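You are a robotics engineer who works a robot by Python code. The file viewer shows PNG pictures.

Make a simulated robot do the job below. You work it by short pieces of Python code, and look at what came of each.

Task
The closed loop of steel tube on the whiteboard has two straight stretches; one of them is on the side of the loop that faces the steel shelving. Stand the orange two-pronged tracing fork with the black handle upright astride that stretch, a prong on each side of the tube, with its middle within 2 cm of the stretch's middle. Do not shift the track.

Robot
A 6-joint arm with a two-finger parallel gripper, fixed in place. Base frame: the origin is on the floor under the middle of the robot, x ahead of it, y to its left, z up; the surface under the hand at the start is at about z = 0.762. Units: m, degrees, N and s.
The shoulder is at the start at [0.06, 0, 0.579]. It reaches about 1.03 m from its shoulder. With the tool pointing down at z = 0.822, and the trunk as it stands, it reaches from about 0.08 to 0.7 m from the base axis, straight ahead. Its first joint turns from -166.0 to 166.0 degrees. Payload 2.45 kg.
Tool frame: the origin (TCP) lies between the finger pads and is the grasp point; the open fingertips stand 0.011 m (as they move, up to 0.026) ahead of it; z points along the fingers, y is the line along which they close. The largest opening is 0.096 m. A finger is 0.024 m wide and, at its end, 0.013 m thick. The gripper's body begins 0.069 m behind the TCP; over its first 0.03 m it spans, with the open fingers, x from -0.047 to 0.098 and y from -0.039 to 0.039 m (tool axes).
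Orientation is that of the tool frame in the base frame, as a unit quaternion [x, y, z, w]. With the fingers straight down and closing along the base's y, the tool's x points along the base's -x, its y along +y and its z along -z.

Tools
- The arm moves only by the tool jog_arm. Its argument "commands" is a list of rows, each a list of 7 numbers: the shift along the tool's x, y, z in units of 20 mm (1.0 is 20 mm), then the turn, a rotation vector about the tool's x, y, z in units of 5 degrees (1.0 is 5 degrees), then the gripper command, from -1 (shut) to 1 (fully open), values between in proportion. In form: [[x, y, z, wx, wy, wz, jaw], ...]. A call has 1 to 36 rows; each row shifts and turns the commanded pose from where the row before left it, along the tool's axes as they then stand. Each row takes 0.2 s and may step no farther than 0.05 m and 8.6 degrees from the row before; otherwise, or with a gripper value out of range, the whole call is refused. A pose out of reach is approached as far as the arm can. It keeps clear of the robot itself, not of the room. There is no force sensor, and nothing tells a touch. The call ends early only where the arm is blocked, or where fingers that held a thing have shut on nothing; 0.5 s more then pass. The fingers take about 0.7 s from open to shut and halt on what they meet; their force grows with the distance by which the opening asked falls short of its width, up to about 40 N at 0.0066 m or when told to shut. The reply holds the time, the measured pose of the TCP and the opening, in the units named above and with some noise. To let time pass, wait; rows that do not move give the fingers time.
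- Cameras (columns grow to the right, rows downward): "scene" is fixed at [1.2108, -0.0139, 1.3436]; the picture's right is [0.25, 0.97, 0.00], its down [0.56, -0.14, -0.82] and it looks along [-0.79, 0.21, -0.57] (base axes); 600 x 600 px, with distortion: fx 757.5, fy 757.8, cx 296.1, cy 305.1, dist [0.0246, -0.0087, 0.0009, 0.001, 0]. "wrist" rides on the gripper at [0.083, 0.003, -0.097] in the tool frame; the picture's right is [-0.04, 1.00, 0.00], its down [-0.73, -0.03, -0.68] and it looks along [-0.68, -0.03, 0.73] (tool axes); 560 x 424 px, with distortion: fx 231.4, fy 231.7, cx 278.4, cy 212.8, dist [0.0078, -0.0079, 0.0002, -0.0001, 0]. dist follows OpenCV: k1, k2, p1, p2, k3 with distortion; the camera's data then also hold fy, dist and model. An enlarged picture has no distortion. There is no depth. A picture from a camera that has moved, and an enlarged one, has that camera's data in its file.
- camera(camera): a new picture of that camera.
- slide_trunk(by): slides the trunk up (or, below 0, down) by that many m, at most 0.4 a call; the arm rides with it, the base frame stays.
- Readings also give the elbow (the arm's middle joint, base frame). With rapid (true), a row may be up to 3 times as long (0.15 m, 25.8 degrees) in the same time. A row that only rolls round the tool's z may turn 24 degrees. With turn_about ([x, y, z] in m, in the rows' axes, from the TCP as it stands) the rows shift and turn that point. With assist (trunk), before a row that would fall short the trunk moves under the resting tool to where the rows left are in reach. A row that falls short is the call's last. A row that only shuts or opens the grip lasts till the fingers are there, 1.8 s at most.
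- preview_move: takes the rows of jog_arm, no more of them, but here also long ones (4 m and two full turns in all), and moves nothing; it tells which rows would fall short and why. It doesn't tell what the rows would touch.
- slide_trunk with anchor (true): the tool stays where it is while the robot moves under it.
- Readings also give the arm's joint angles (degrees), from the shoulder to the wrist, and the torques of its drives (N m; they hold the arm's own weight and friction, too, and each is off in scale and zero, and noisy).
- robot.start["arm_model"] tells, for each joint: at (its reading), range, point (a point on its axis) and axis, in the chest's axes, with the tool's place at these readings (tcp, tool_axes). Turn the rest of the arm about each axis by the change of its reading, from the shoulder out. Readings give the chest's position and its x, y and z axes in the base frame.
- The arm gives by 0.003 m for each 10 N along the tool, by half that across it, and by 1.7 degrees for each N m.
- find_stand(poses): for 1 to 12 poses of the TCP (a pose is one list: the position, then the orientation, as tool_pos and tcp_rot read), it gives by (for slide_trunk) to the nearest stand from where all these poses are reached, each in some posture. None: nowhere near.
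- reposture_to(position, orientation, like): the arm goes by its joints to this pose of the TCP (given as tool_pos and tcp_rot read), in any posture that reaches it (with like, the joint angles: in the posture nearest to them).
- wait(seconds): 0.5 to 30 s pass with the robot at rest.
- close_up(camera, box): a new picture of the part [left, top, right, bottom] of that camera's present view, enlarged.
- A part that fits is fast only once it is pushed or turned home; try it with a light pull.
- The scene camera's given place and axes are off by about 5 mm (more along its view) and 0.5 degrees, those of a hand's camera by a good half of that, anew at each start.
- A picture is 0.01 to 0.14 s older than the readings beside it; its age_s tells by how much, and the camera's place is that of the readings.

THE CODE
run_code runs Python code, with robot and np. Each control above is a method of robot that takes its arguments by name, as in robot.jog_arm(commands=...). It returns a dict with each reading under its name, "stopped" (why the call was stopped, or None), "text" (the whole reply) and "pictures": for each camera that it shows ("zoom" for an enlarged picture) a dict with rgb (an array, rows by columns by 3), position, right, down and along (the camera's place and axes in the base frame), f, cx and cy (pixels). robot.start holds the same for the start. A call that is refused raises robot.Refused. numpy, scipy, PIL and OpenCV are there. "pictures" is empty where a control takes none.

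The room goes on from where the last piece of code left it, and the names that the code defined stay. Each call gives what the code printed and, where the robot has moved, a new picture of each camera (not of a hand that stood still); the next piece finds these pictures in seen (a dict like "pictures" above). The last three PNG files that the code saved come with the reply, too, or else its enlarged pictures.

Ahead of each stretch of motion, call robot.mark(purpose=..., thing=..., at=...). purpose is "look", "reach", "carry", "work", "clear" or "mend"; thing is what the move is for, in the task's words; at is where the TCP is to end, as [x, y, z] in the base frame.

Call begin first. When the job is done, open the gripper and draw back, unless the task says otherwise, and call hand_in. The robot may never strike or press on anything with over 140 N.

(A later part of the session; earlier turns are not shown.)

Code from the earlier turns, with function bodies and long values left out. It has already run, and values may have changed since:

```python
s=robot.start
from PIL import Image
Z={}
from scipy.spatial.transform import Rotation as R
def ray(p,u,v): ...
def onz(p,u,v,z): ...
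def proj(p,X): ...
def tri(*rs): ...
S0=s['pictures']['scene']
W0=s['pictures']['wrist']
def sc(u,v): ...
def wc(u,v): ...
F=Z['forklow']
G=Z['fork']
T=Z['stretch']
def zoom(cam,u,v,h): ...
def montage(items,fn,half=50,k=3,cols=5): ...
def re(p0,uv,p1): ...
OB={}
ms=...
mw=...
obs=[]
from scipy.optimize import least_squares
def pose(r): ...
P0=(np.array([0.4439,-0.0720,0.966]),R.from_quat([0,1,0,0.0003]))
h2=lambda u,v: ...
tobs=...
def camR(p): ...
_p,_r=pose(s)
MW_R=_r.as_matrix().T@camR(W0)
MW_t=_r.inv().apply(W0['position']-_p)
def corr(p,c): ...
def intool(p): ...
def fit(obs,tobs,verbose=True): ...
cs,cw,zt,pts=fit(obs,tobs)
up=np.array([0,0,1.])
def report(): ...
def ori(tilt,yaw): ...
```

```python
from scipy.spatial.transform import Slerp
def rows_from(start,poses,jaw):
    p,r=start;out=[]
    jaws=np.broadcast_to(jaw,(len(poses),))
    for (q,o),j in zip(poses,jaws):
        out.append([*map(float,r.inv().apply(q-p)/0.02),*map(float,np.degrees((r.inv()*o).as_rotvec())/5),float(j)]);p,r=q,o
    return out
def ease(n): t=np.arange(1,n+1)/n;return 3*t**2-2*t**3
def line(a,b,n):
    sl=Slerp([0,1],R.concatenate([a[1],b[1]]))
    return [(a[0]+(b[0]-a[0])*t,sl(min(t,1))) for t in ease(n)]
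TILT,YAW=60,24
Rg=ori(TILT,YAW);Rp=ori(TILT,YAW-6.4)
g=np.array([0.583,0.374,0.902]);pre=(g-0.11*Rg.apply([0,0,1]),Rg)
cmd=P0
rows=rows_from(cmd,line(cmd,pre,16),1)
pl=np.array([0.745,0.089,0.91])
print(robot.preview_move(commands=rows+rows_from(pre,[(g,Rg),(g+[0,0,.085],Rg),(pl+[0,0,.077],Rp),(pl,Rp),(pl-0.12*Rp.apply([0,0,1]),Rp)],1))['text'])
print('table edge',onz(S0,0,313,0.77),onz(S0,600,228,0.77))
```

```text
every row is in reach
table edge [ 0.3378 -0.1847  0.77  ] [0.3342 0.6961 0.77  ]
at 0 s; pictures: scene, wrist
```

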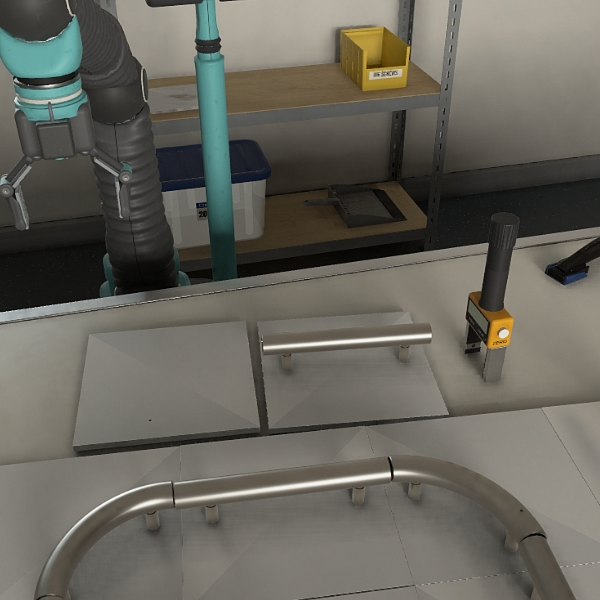

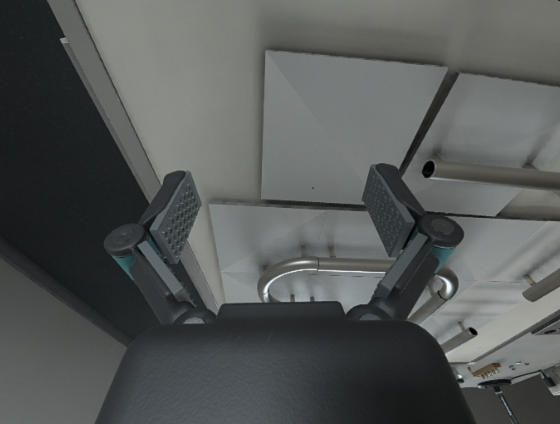

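```python
FORK='orange two-pronged tracing fork'
robot.mark(purpose='reach',thing=FORK,at=[float(v) for v in pre[0]])
r1=robot.jog_arm(commands=rows);cmd=pre
print(r1['text']);print(pre[0],pre[1].as_quat())
```

```text
t: 3.6
tool_pos: [0.496, 0.3336, 0.9576]
tcp_rot: [-0.178, 0.849, 0.104, 0.487]
gripper_width: 0.0961
joint angles: [-44.4, -7.4, 0.0, 92.5, -28.0, 40.2, 33.1]
joint torques: [1.98, -11.21, 1.26, -10.47, -0.3, -1.11, 0.07]
elbow: [0.0495, -0.0067, 0.9973]
joints allow a turn about the tool's z of: [140.0, -200.0]
trunk travel left (down, up): [-0.114, 0.036]
chest position: [-0.0001, -0.0001, 0.5788]
chest axes: [[1.0, 0.0, 0.0], [0.0, 1.0, -0.0002], [0.0, 0.0002, 1.0]]
[0.496  0.3353 0.957 ] [-0.1801  0.8471  0.104   0.4891]
at 4 s; pictures: scene, wrist
```

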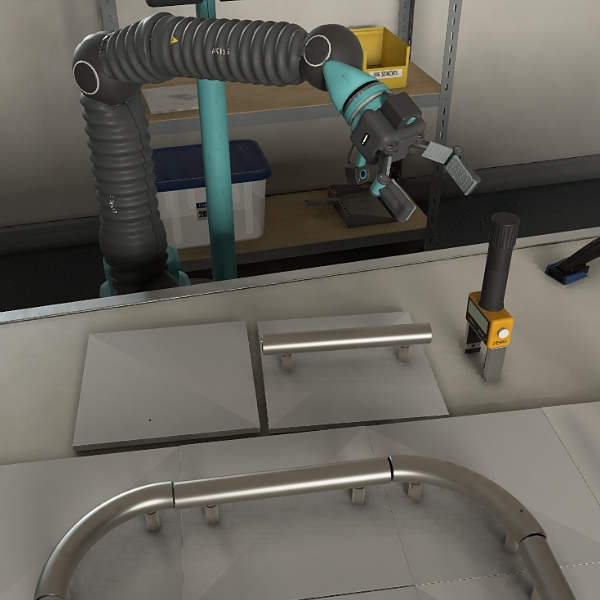

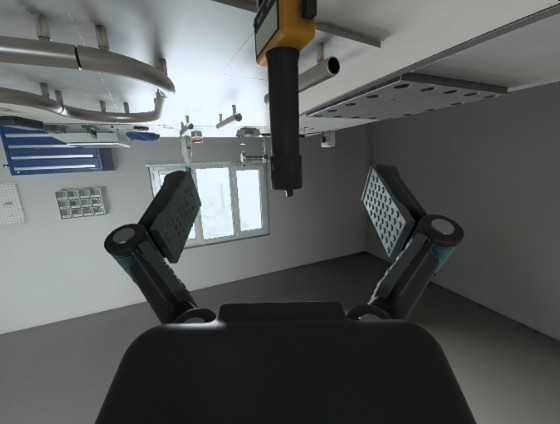

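```python
rr=robot.close_up(camera='wrist',box=[150,0,414,200]);Z['wa']=rr['pictures']['zoom'];print(rr['text'])
Z['wb']=robot.close_up(camera='wrist',box=[0,0,200,150])['pictures']['zoom']
Z['sg']=robot.close_up(camera='scene',box=[360,110,490,240])['pictures']['zoom']
W1=seen['wrist'];print(W1['position'],Z['wa']['position'],Z['wb']['position'])
def sv(n,gain=1.4,k=2):
    im=Image.fromarray(Z[n]['rgb']);im.point(lambda v:min(255,v*gain)).resize((im.width*k,im.height*k),Image.BICUBIC).save(n+'.png')
for n in('wa','wb','sg'): sv(n)
```

```text
2.10 times; it has an f, cx and cy of its own
[0.38   0.2857 0.9353] [0.38   0.2857 0.9353] [0.38   0.2857 0.9353]
at 4 s; pictures: wa.png, wb.png, sg.png
```

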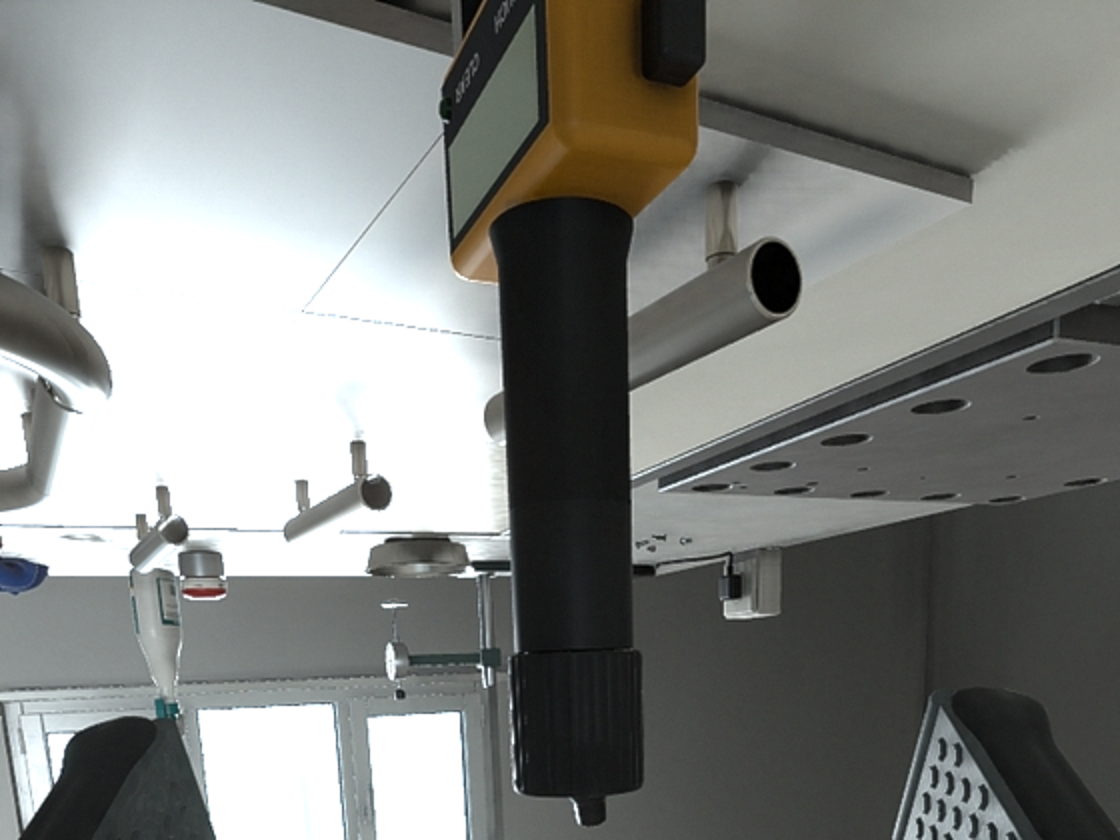

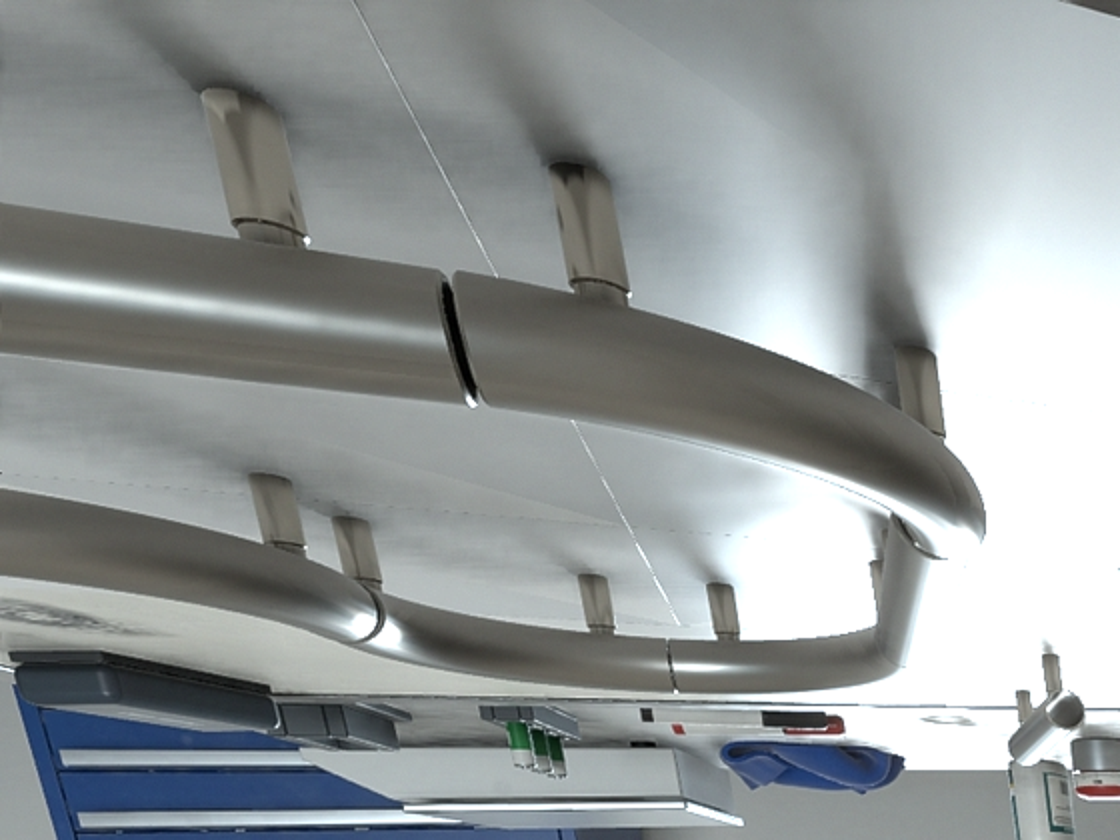

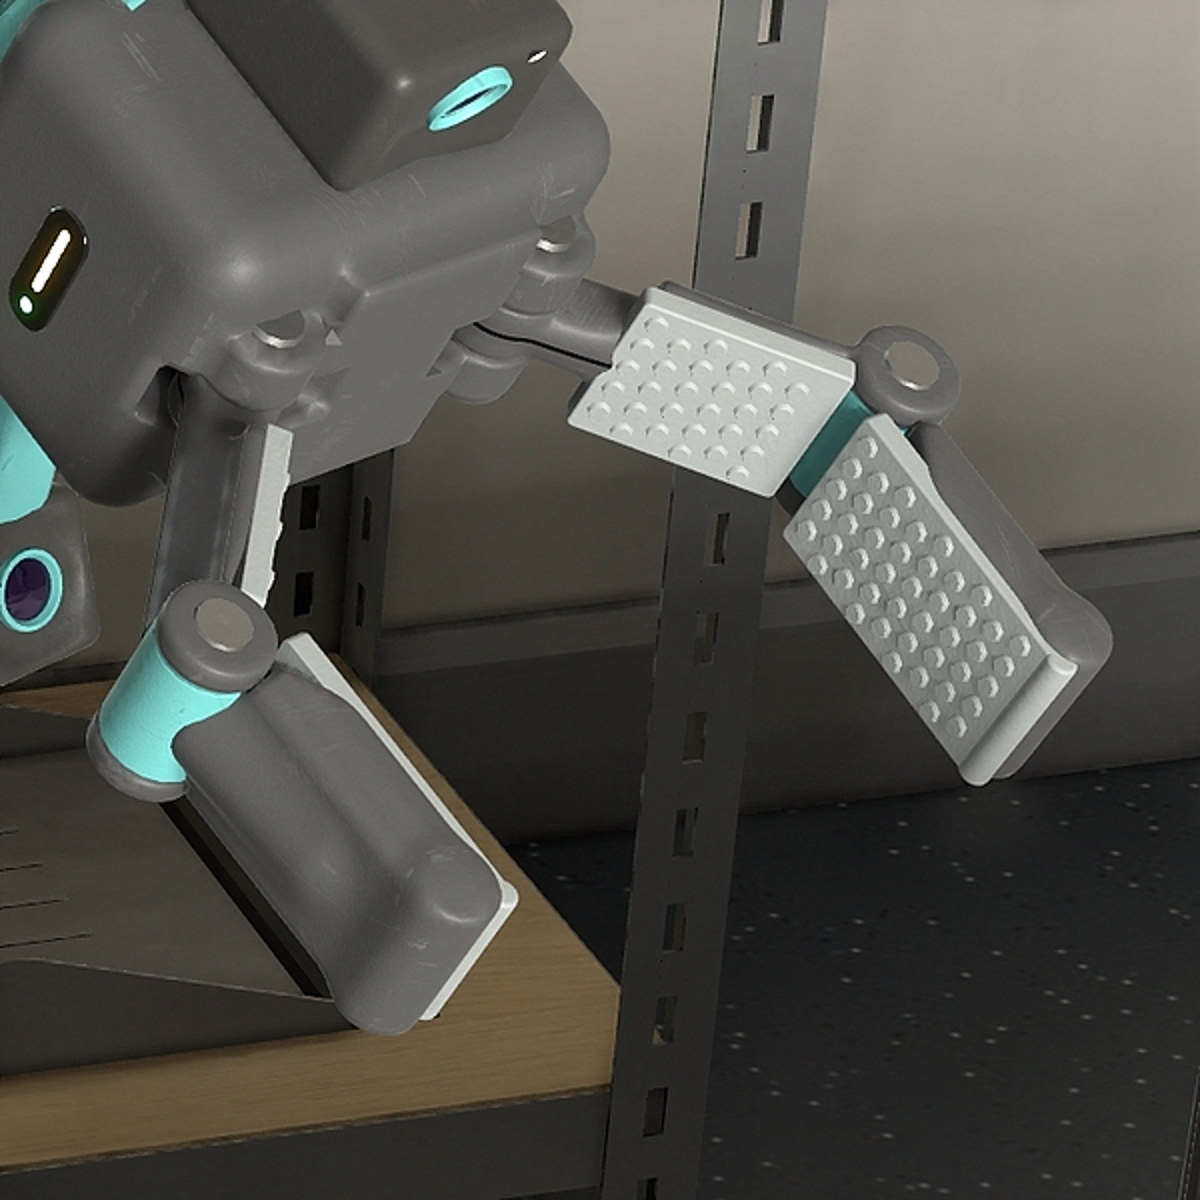

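```python
def toolpose(W):
    Rm=camR(W)@MW_R.T;r=R.from_matrix(Rm);return W['position']-r.apply(MW_t),r
P1=toolpose(Z['wa']);print(P1[0],P1[1].as_quat())
obs2=obs+[('cross','w',OB['cross'][2],OB['cross'][3]+(np.array([175,153])-151)/3),('cross','w',Z['wa'],h2(304,312))]
tobs2=tobs+[('piv',(-1,-1),'s',Z['sg'],h2(224,624),P1),('piv',(-1,1),'s',Z['sg'],h2(911,363),P1),('rear',(-1,1),'s',Z['sg'],h2(872,418),P1),('rear',(1,1),'s',Z['sg'],h2(784,532),P1)]
fobs=[('top','s',G,np.array([333,59])),('top','w',Z['wa'],h2(579,789)),('jR','s',T,np.array([552,275])),('jR','w',Z['wb'],h2(462,338)),('jL','s',T,np.array([33,336])),('jL','w',Z['w1'],np.array([273,260])),('base','s',F,None)]
def fit2(obs,tobs,fobs):
    names=sorted({o[0] for o in obs});tn=sorted({o[0] for o in tobs})
    x0=np.r_[np.zeros(12),0.768,np.concatenate([onz(*(lambda o:(o[2],*o[3]))([o for o in obs if o[0]==n][0]),0.768)[:2] for n in names]),np.tile([0.012,0.055,-0.03],len(tn)),.58,.375,.96,.733,-.01,.755,.19,.808]
    def res(x):
        c={'s':x[:6],'w':x[6:12]};r=[]
        pts={n:np.r_[x[13+2*i:15+2*i],x[12]] for i,n in enumerate(names)}
        y=x[-8:];pts.update(top=y[:3],jL=np.r_[y[3:5],y[7]],jR=y[5:8])
        o=13+2*len(names);tp={n:x[o+3*i:o+3*i+3] for i,n in enumerate(tn)}
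        for n,k,p,uv in obs+fobs:
            q=corr(p,c[k])
            if n=='base':
                zb=x[12]-0.008;r+=list((((onz(q,359,540,zb)+onz(q,137,365,zb))/2)[:2]-y[:2])/0.001);continue
            d=(pts[n]-q['position'])@q['along']
            r+=list((proj(q,pts[n])[0]-uv)/p['f']*d/(0.0004 if k=='s' else 0.0008))
        for n,sg,k,p,uv,P in tobs:
            X=tp[n]*[sg[0],sg[1],1]
            if k=='w': q=corr(intool(p),c[k])
            else: q=corr(p,c[k]);X=P[0]+P[1].apply(X)
            d=(X-q['position'])@q['along']
            r+=list((proj(q,X)[0]-uv)/p['f']*d/(0.0008 if k=='s' else 0.0003))
        r+=list(x[:3]/[.004,.004,.008])+list(x[3:6]/np.radians(.5))+list(x[6:9]/[.003,.003,.005])+list(x[9:12]/np.radians(.3))+[(x[12]-.766)/.006]
        return np.array(r)
    so=least_squares(res,x0,x_scale=0.001);x=so.x
    sd=np.sqrt(np.diag(np.linalg.inv(so.jac.T@so.jac)))
    print('cost',so.cost,'scene',x[:3],np.degrees(x[3:6]),'wrist',x[6:9],np.degrees(x[9:12]),'ztile',x[12],sd[12],'tool',x[13+2*len(names):-8],'\nfree',x[-8:],sd[-8:]);print(np.round(so.fun,1))
    return x[:6],x[6:12],x[12],x[-8:]
cs,cw,zt,fr=fit2(obs2,tobs2,fobs);report()
q=corr(Z['wa'],cw)
for v,(a,b) in {300:(499,628),400:(504,630),500:(509,631),640:(516,634),720:(513,642)}.items():
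    X=tri(ray(q,*h2((a+b)/2,v)),(fr[:3],up));print(v,X,(b-a)/2/q['f']*((X[0]-q['position'])@q['along']))
```

```text
[0.4966 0.335  0.9576] [-0.177   0.8481  0.1041  0.4884]
cost 11.486266109607541 scene [ 0.0004  0.0026 -0.0165] [ 0.3358 -0.3097  0.2367] wrist [0.0002 0.0023 0.0038] [-0.0564  0.1449  0.1417] ztile 0.7701561482954214 0.0013169821440452238 tool [ 0.0132  0.0612 -0.0364  0.0115  0.0497 -0.0326] 
free [ 0.5817  0.3771  0.9633  0.7344 -0.011   0.7555  0.1924  0.8092] [0.0011 0.0007 0.0009 0.0011 0.0006 0.0011 0.0007 0.0013]
[-0.  -0.2 -0.   0.2 -0.1  0.2  0.2 -0.1 -0.  -0.1 -0.   0.2 -0.  -0.
  0.   0.   0.   0.  -0.  -0.   0.1  0.2 -0.1 -0.5 -0.   0.3  0.1 -0.3
  0.  -0.1 -0.   0.2  0.3  0.8 -0.2 -0.8  0.2  0.  -0.4 -0.  -0.7 -0.1
  1.   0.5  1.  -0.1 -2.1 -0.6  0.5  0.   0.1  0.5  0.  -0.2 -0.2 -0.4
 -0.3 -0.   0.4  0.1 -0.3  0.  -0.1 -0.5  0.4  0.3 -0.5  0.4 -0.9  0.4
  0.6 -0.1  1.   0.2 -0.7  0.   0.2 -0.   0.1  0.6 -2.1  0.7 -0.6  0.5
  0.1  0.8  0.8 -0.2  0.5  0.5  0.7]
thick 0.007905564076344573
fork [0.5823 0.377  0.7623] yaw 0.18844244415798356 top (array([0.5822, 0.3769, 0.9637]), [0.00018562821939769285, 0.00018562821939770437])
jointL (array([ 0.7341, -0.0104,  0.81  ]), [0.0013983172075146075, 0.0013983172075145937])
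stretch [ 0.7349 -0.0114  0.81  ] [0.7567 0.1922 0.81  ] [0.7458 0.0904 0.81  ] 0.2048116258079358 -6.088994467635047
tile edge [0.6328 0.004  0.7702] [0.6549 0.2039 0.7702] -6.284611955623873
posts [0.7378 0.0214 0.7702] [0.7518 0.1633 0.7702]
300 (array([0.5816, 0.3773, 0.8642]), [0.00023612353716962256, 0.0002361235371696601]) 0.02612072027342444
400 (array([0.5815, 0.3773, 0.8828]), [0.00025848310320502666, 0.0002584831032050289]) 0.026042246882151947
500 (array([0.5816, 0.3773, 0.9023]), [0.00022908949420446162, 0.00022908949420443608]) 0.02574953295888863
640 (array([0.5815, 0.3773, 0.9309]), [0.0002726799938727808, 0.0002726799938727416]) 0.025666062442403024
720 (array([0.5815, 0.3773, 0.948 ]), [0.00025932353105632185, 0.0002593235310563858]) 0.02855726418423981
at 4 s; pictures: none, as the robot has not moved
```

```python
forkxy=np.array([0.5818,0.3772])
g=np.r_[forkxy,0.902]-0.003*Rg.apply([0,0,1])
robot.mark(purpose='reach',thing=FORK,at=[float(v) for v in g])
rows=rows_from(cmd,line(cmd,(g,Rg),8),np.linspace(0.9,0.2,8))+[[0,0,0,0,0,0,-0.2],[0,0,0,0,0,0,-1]]
r2=robot.jog_arm(commands=rows);cmd=(g,Rg)
print(r2['text'],g)
Z['f2']=robot.close_up(camera='scene',box=[440,290,540,390])['pictures']['zoom']
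Z['g2']=robot.close_up(camera='scene',box=[400,200,590,390])['pictures']['zoom']
```

```text
t: 6.7
tool_pos: [0.5789, 0.3751, 0.9016]
tcp_rot: [-0.178, 0.847, 0.104, 0.49]
gripper_width: 0.0257
joint angles: [-40.9, 4.0, 0.0, 88.7, -29.0, 31.7, 34.1]
joint torques: [1.47, -16.52, 1.23, -10.66, -0.34, -1.02, 0.2]
elbow: [0.1121, 0.0433, 0.9905]
joints allow a turn about the tool's z of: [140.0, -200.0]
trunk travel left (down, up): [-0.114, 0.036]
chest position: [-0.0001, -0.0001, 0.5788]
chest axes: [[1.0, 0.0, 0.0], [0.0, 1.0, -0.0002], [0.0, 0.0002, 1.0]] [0.5794 0.3761 0.9035]
at 7 s; pictures: scene, wrist, 046_zoom.png, 047_zoom.png
```

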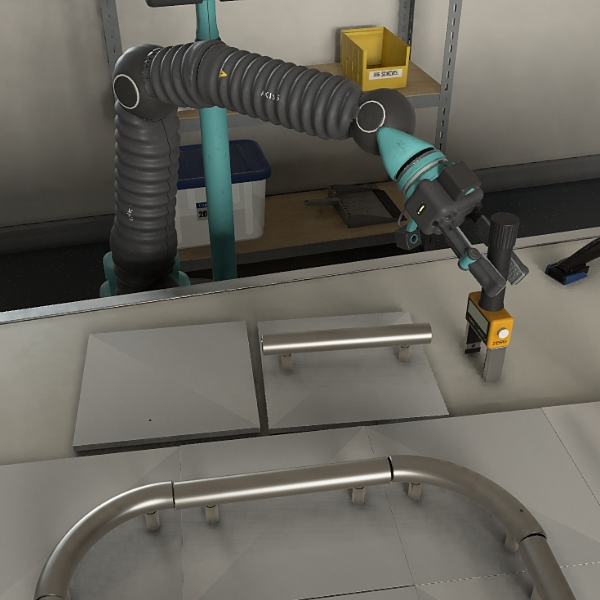

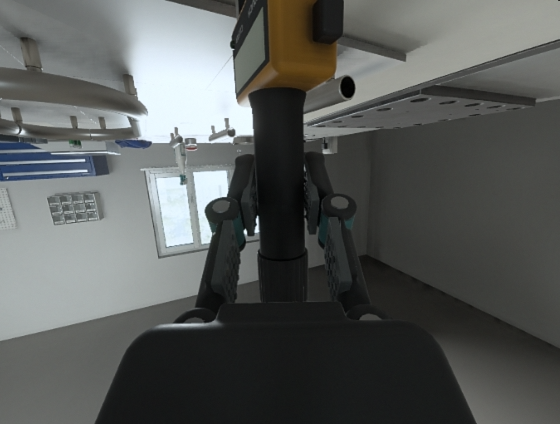

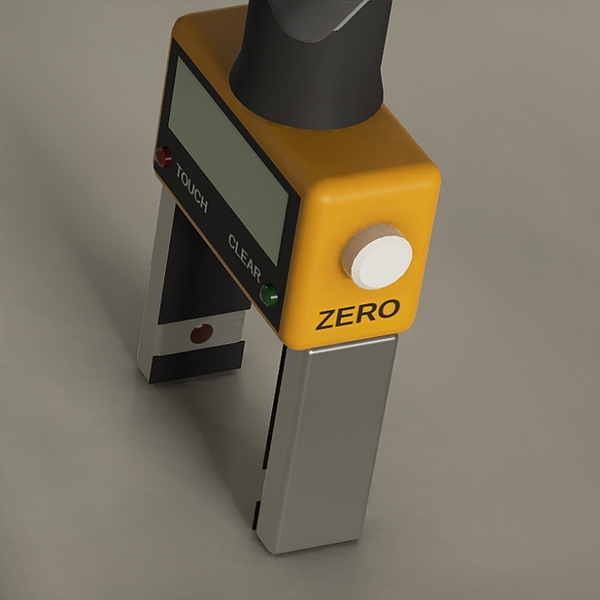

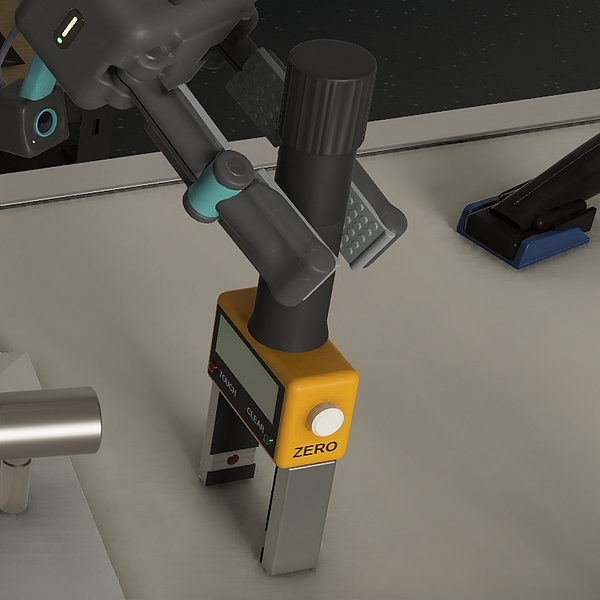

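```python
P2=toolpose(seen['wrist']);W2=seen['wrist'];print('grip pose',P2[0],P2[1].as_quat())
mid=np.array([0.7452,0.091])
place=np.r_[mid,0.910]-0.003*Rp.apply([0,0,1])
hover=place+[0,0,0.074]
ss=lambda t:(lambda u:3*u*u-2*u**3)(np.clip(t,0,1))
path=[]
for i in range(1,19):
    a=ss(i/7);b=ss((i-4)/14)
    path.append((np.r_[g[:2]+(hover-g)[:2]*b,g[2]+(hover-g)[2]*a],ori(TILT,YAW-6.4*b)))
rows=rows_from(cmd,path,-1)
pv=robot.preview_move(commands=rows)['text'];print(pv)
assert 'every row' in pv
robot.mark(purpose='carry',thing=FORK,at=[float(v) for v in hover])
r3=robot.jog_arm(commands=rows);cmd=path[-1]
print(r3['text'],hover,Rp.as_quat())
Z['h1']=robot.close_up(camera='scene',box=[130,210,440,520])['pictures']['zoom']
Z['h2']=robot.close_up(camera='scene',box=[205,345,365,505])['pictures']['zoom']
sv('h1',1.2);sv('h2',1.2)
```

```text
grip pose [0.5793 0.3752 0.903 ] [-0.1774  0.8471  0.1034  0.4902]
every row is in reach
t: 10.6
tool_pos: [0.7419, 0.0899, 0.9859]
tcp_rot: [-0.131, 0.857, 0.079, 0.493]
gripper_width: 0.0284
joint angles: [-3.5, 13.2, 0.0, 64.3, 17.8, 44.9, -19.7]
joint torques: [2.8, -18.35, 1.38, -8.84, -0.32, -1.14, -0.25]
elbow: [0.1947, 0.008, 0.9782]
joints allow a turn about the tool's z of: [190.0, -150.0]
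trunk travel left (down, up): [-0.114, 0.036]
chest position: [-0.0002, -0.0001, 0.5787]
chest axes: [[1.0, 0.0, 0.0001], [0.0, 1.0, -0.0001], [-0.0001, 0.0001, 1.0]] [0.7427 0.0902 0.9855] [-0.1325  0.8558  0.0765  0.4941]
at 11 s; pictures: scene, wrist, h1.png, h2.png
```

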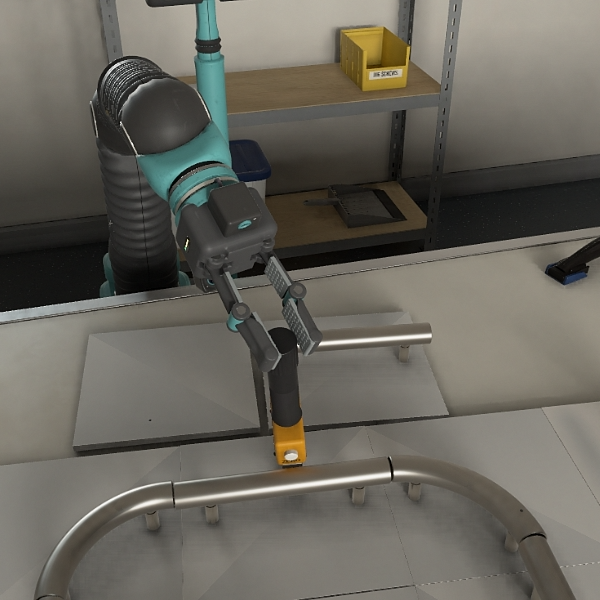

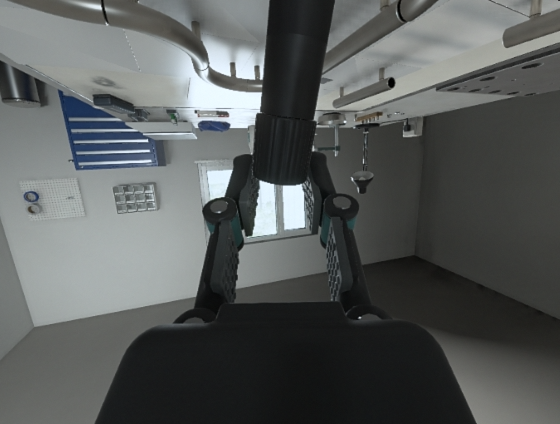

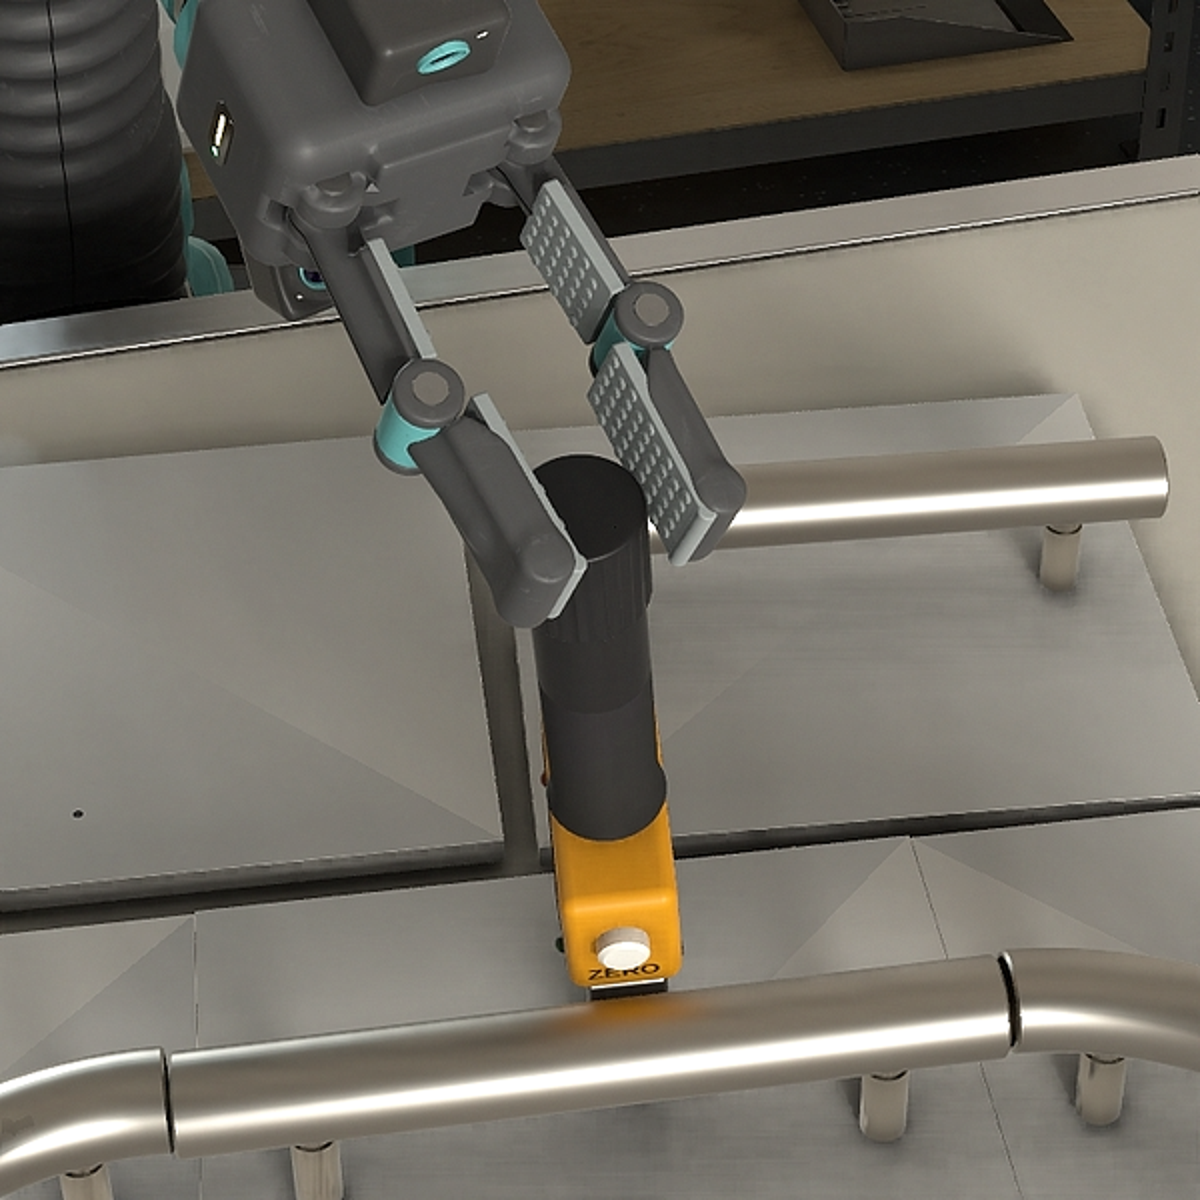

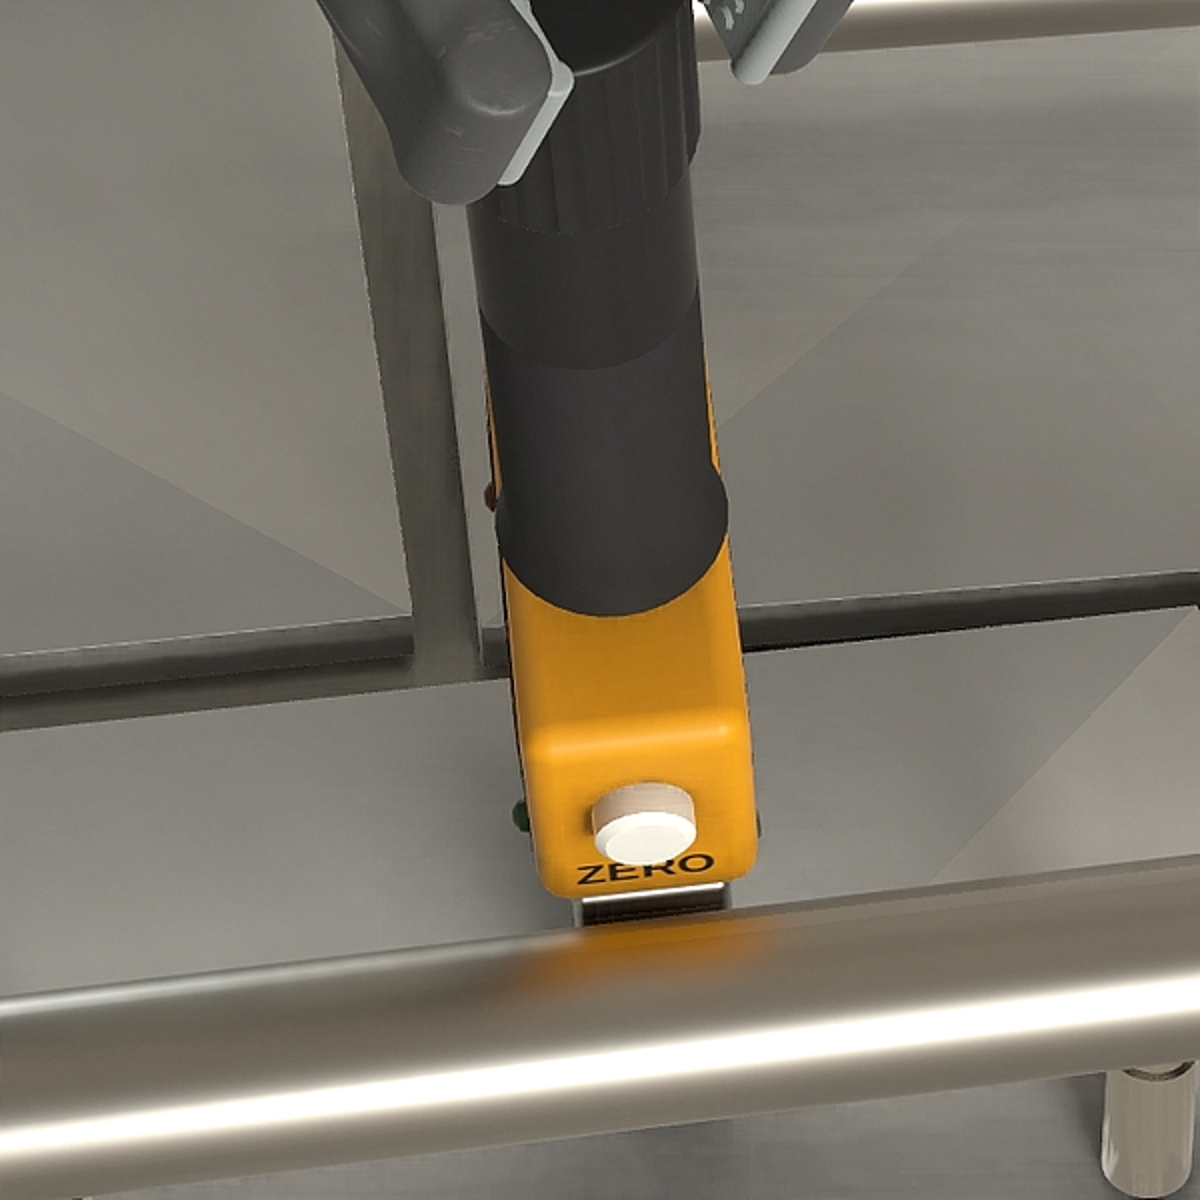

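```python
W3=seen['wrist'];S3=seen['scene'];P3=toolpose(W3);print(P3[0],P3[1].as_quat())
Z['w3']=robot.close_up(camera='wrist',box=[120,0,450,250])['pictures']['zoom']
Z['c3']=robot.close_up(camera='scene',box=[230,290,330,390])['pictures']['zoom']
Z['st3']=robot.close_up(camera='scene',box=[160,360,410,600])['pictures']['zoom']
sv('w3',2.2);sv('c3',1.8)
a=Z['stretch']['rgb'].mean(2);b=Z['st3']['rgb'].mean(2)
Image.fromarray(np.stack([a,b,b],2).astype('uint8')).resize((1200,1200),Image.BICUBIC).save('d.png')
```

```text
[0.7412 0.09   0.9859] [-0.1311  0.857   0.0796  0.492 ]
at 11 s; pictures: w3.png, c3.png, d.png
```

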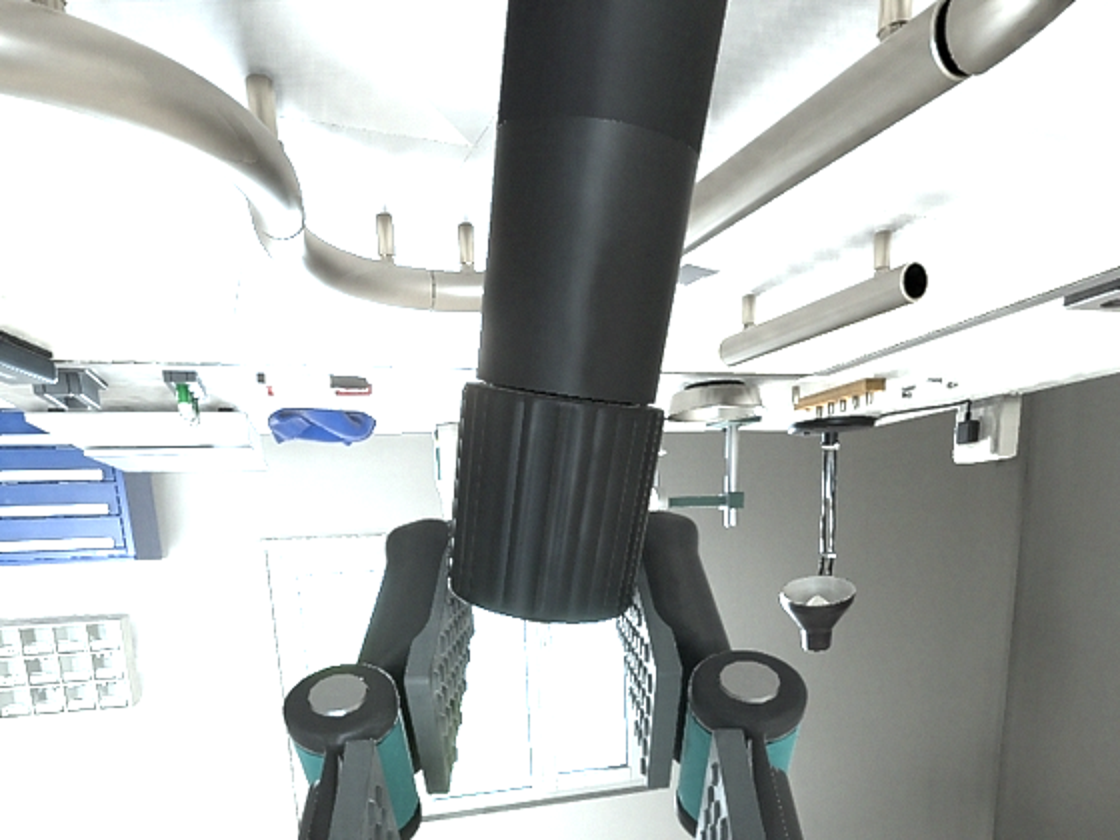

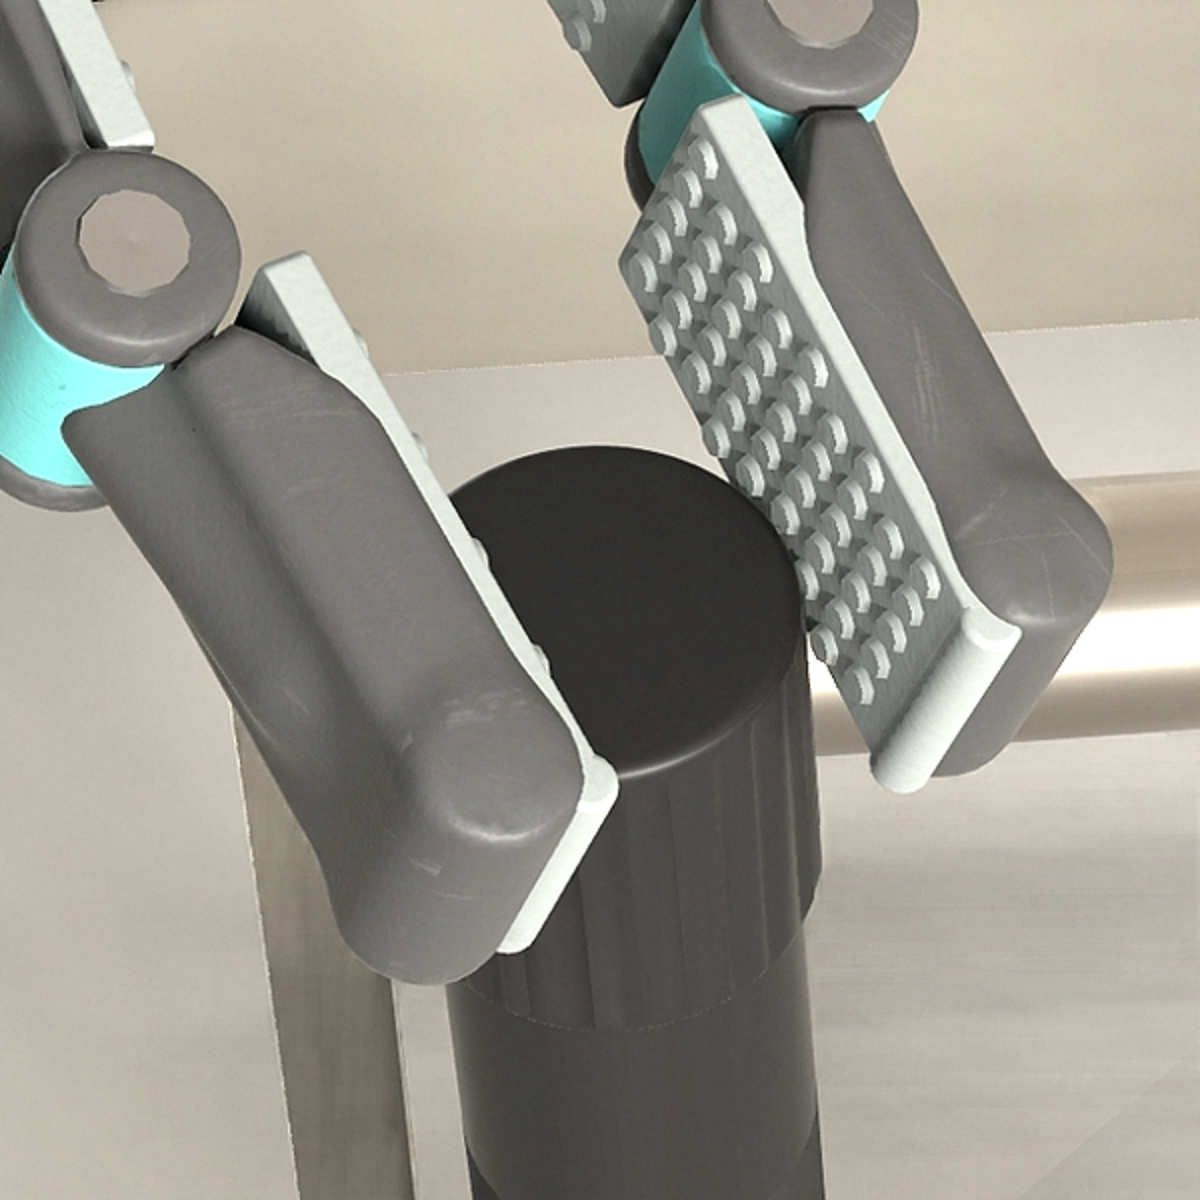

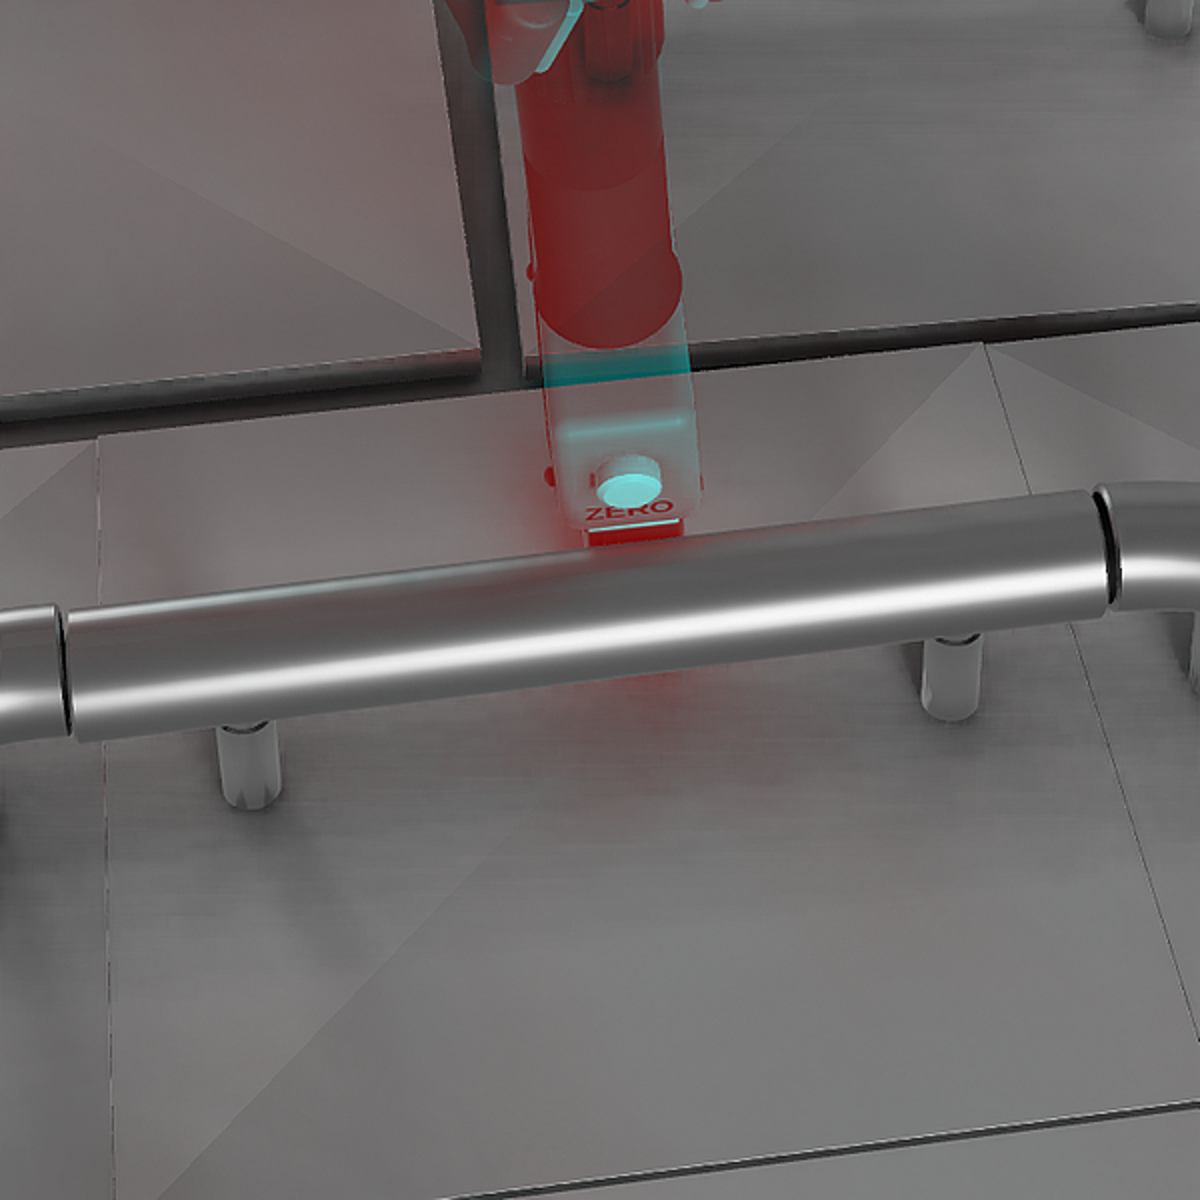

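```python
Fc=corr(F,cs);Gc=corr(G,cs)
O0=np.array([0.5822,0.3770,0.7623]);R0=R.from_euler('z',0.2,degrees=True)
def onplane(p,uv,ax,val):
    o,d=ray(p,*uv);o=R0.inv().apply(o-O0);d=R0.inv().apply(d);return o+d*(val-o[ax])/d[ax]
M={'btn':onplane(Fc,(384,263),1,0),'top':np.array([0,0,0.2012]),'hb':onplane(Fc,(307,85),1,0),
'pl':onplane(Fc,(309,351),1,-0.009),'pr':onplane(Fc,(396,339),1,0.009),'green':onplane(Fc,(268,294),1,-0.0162),'red':onplane(Fc,(163,156),1,-0.0162)}
for k,v in M.items():print(k,v)
for nm,uv in dict(a=(273,555),b=(359,540),c=(257,533),c2=(252,529),d=(149,384),e=(137,365),f=(241,369)).items():print(nm,onplane(Fc,uv,2,0))
def fitfork(po,lines,x0):
    def res(x):
        Rr=R.from_rotvec(x[3:]);r=[]
        for n,p,uv,w in po:
            X=x[:3]+Rr.apply(M[n]);r+=list((proj(p,X)[0]-uv)/p['f']*((X-p['position'])@p['along'])*1000*w)
        for p,uv,rad in lines:
            o,d=ray(p,*uv);n=np.cross(d,Rr.apply(up));n/=np.linalg.norm(n);r.append((abs((x[:3]-o)@n)-rad)*1000)
        return np.array(r)
    so=least_squares(res,x0,x_scale=.001);print('res',np.round(so.fun,1));return so.x[:3],R.from_rotvec(so.x[3:])
H=corr(Z['h2'],cs);C=corr(Z['c3'],cs);Wc=corr(Z['w3'],cw)
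po=[('btn',H,h2(646,841),1),('hb',H,h2(612,515),1),('pl',H,h2(583,901),1),('pr',H,h2(724,887),1),('green',H,h2(520,816),.5),('red',H,h2(491,496),.5),('top',C,h2(604,612),1)]
ln=[(Wc,h2(498,124),.013),(Wc,h2(700,152),.013),(Wc,h2(478,375),.013),(Wc,h2(657,398),.013),(Wc,h2(451,570),.0143),(Wc,h2(638,585),.0143)]
fo,fR=fitfork(po,ln,np.r_[0.69,0.085,0.78,0,0.25,-0.1])
print('origin',fo,'euler ZYX',fR.as_euler('ZYX',degrees=True),'axis',fR.apply(up))
top=fo+fR.apply(M['top']);print('top',top,'in tool',P3[1].inv().apply(top-P3[0]),'axis in tool',P3[1].inv().apply(fR.apply(up)))
for sx in(1,-1):
    for sy in(1,-1):print(sx,sy,fo+fR.apply([.031*sx,.01*sy,0]))
tn=R.from_euler('z',-6.2,degrees=True).apply([1,0,0]);tc=np.r_[0.7458,0.0904,0.81]
for sy in(1,-1):
    ds=[]
    for h in np.linspace(0,.06,31):
        X=fo+fR.apply([.031,.01*sy,h])-tc;ds.append(np.hypot(X@tn,X[2])-.0125)
    print('gap to tube',min(ds))
```

```text
btn [0.0367 0.     0.074 ]
top [0.     0.     0.2012]
hb [0.     0.     0.0902]
pl [ 0.031  -0.009   0.0506]
pr [0.0316 0.009  0.0503]
green [ 0.025  -0.0162  0.0613]
red [-0.0215 -0.0162  0.0617]
a [ 0.0315 -0.0093  0.    ]
b [0.0317 0.0092 0.    ]
c [ 0.0245 -0.0093  0.    ]
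c2 [ 0.0231 -0.0097  0.    ]
d [-0.0249 -0.0096  0.    ]
e [-0.0315 -0.0093  0.    ]
f [-0.0246  0.011   0.    ]
res [ 0.2 -0.1  0.3 -0.1 -0.2 -0.3 -0.   0.2 -0.3  0.3 -0.3  0.5 -0.2 -0.
  0.2 -0.1  0.  -0.2  0.4  0.6]
origin [0.6934 0.1107 0.78  ] euler ZYX [-8.7691 15.0604  3.4756] axis [ 0.2471 -0.0995  0.9639]
top [0.7431 0.0907 0.9739] in tool [ 0.0094 -0.      0.0078] axis in tool [-0.9373 -0.1624 -0.3083]
1 1 [0.7246 0.116  0.7725]
1 -1 [0.7213 0.0963 0.7713]
-1 1 [0.6655 0.1251 0.7886]
-1 -1 [0.6621 0.1054 0.7874]
gap to tube 0.0008630179483356988
gap to tube 0.0017231530627017863
at 11 s; pictures: none, as the robot has not moved
```

```python
ax=fR.apply(up);rv=np.cross(ax,up);rv=rv/np.linalg.norm(rv)*np.arccos(ax@up)
piv=fo+fR.apply([.031,-.01,0])
path=[]
for t in ease(10):
    Q=R.from_rotvec(rv*t);path.append((piv+Q.apply(cmd[0]-piv)-up*0.001*t,Q*cmd[1]))
rows=rows_from(cmd,path,-1)
pv=robot.preview_move(commands=rows)['text'];print(pv);assert 'every row' in pv
robot.mark(purpose='mend',thing=FORK,at=[float(v) for v in path[-1][0]])
r4=robot.jog_arm(commands=rows);cmd=path[-1]
print(r4['text'],cmd[0],cmd[1].as_quat())
Z['h4']=robot.close_up(camera='scene',box=[190,270,410,490])['pictures']['zoom']
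Z['l4']=robot.close_up(camera='scene',box=[235,375,345,485])['pictures']['zoom']
Z['w4']=robot.close_up(camera='wrist',box=[120,0,450,250])['pictures']['zoom']
sv('h4',1.5);sv('l4',1.3);sv('w4',2)
```

```text
every row is in reach
t: 13.1
tool_pos: [0.6883, 0.112, 0.9827]
tcp_rot: [-0.165, 0.79, 0.014, 0.591]
gripper_width: 0.0284
joint angles: [-8.6, 0.7, 0.0, 87.0, 12.6, 20.3, -23.7]
joint torques: [1.21, -13.37, 1.17, -9.15, 0.25, -0.61, 0.09]
elbow: [0.1027, 0.0088, 0.9979]
joints allow a turn about the tool's z of: [190.0, -150.0]
trunk travel left (down, up): [-0.114, 0.036]
chest position: [-0.0001, -0.0002, 0.5788]
chest axes: [[1.0, 0.0, 0.0001], [0.0, 1.0, 0.0], [-0.0001, 0.0, 1.0]] [0.6891 0.1118 0.9827] [-0.1656  0.7903  0.0163  0.5897]
at 13 s; pictures: scene, wrist, h4.png, l4.png, w4.png
```

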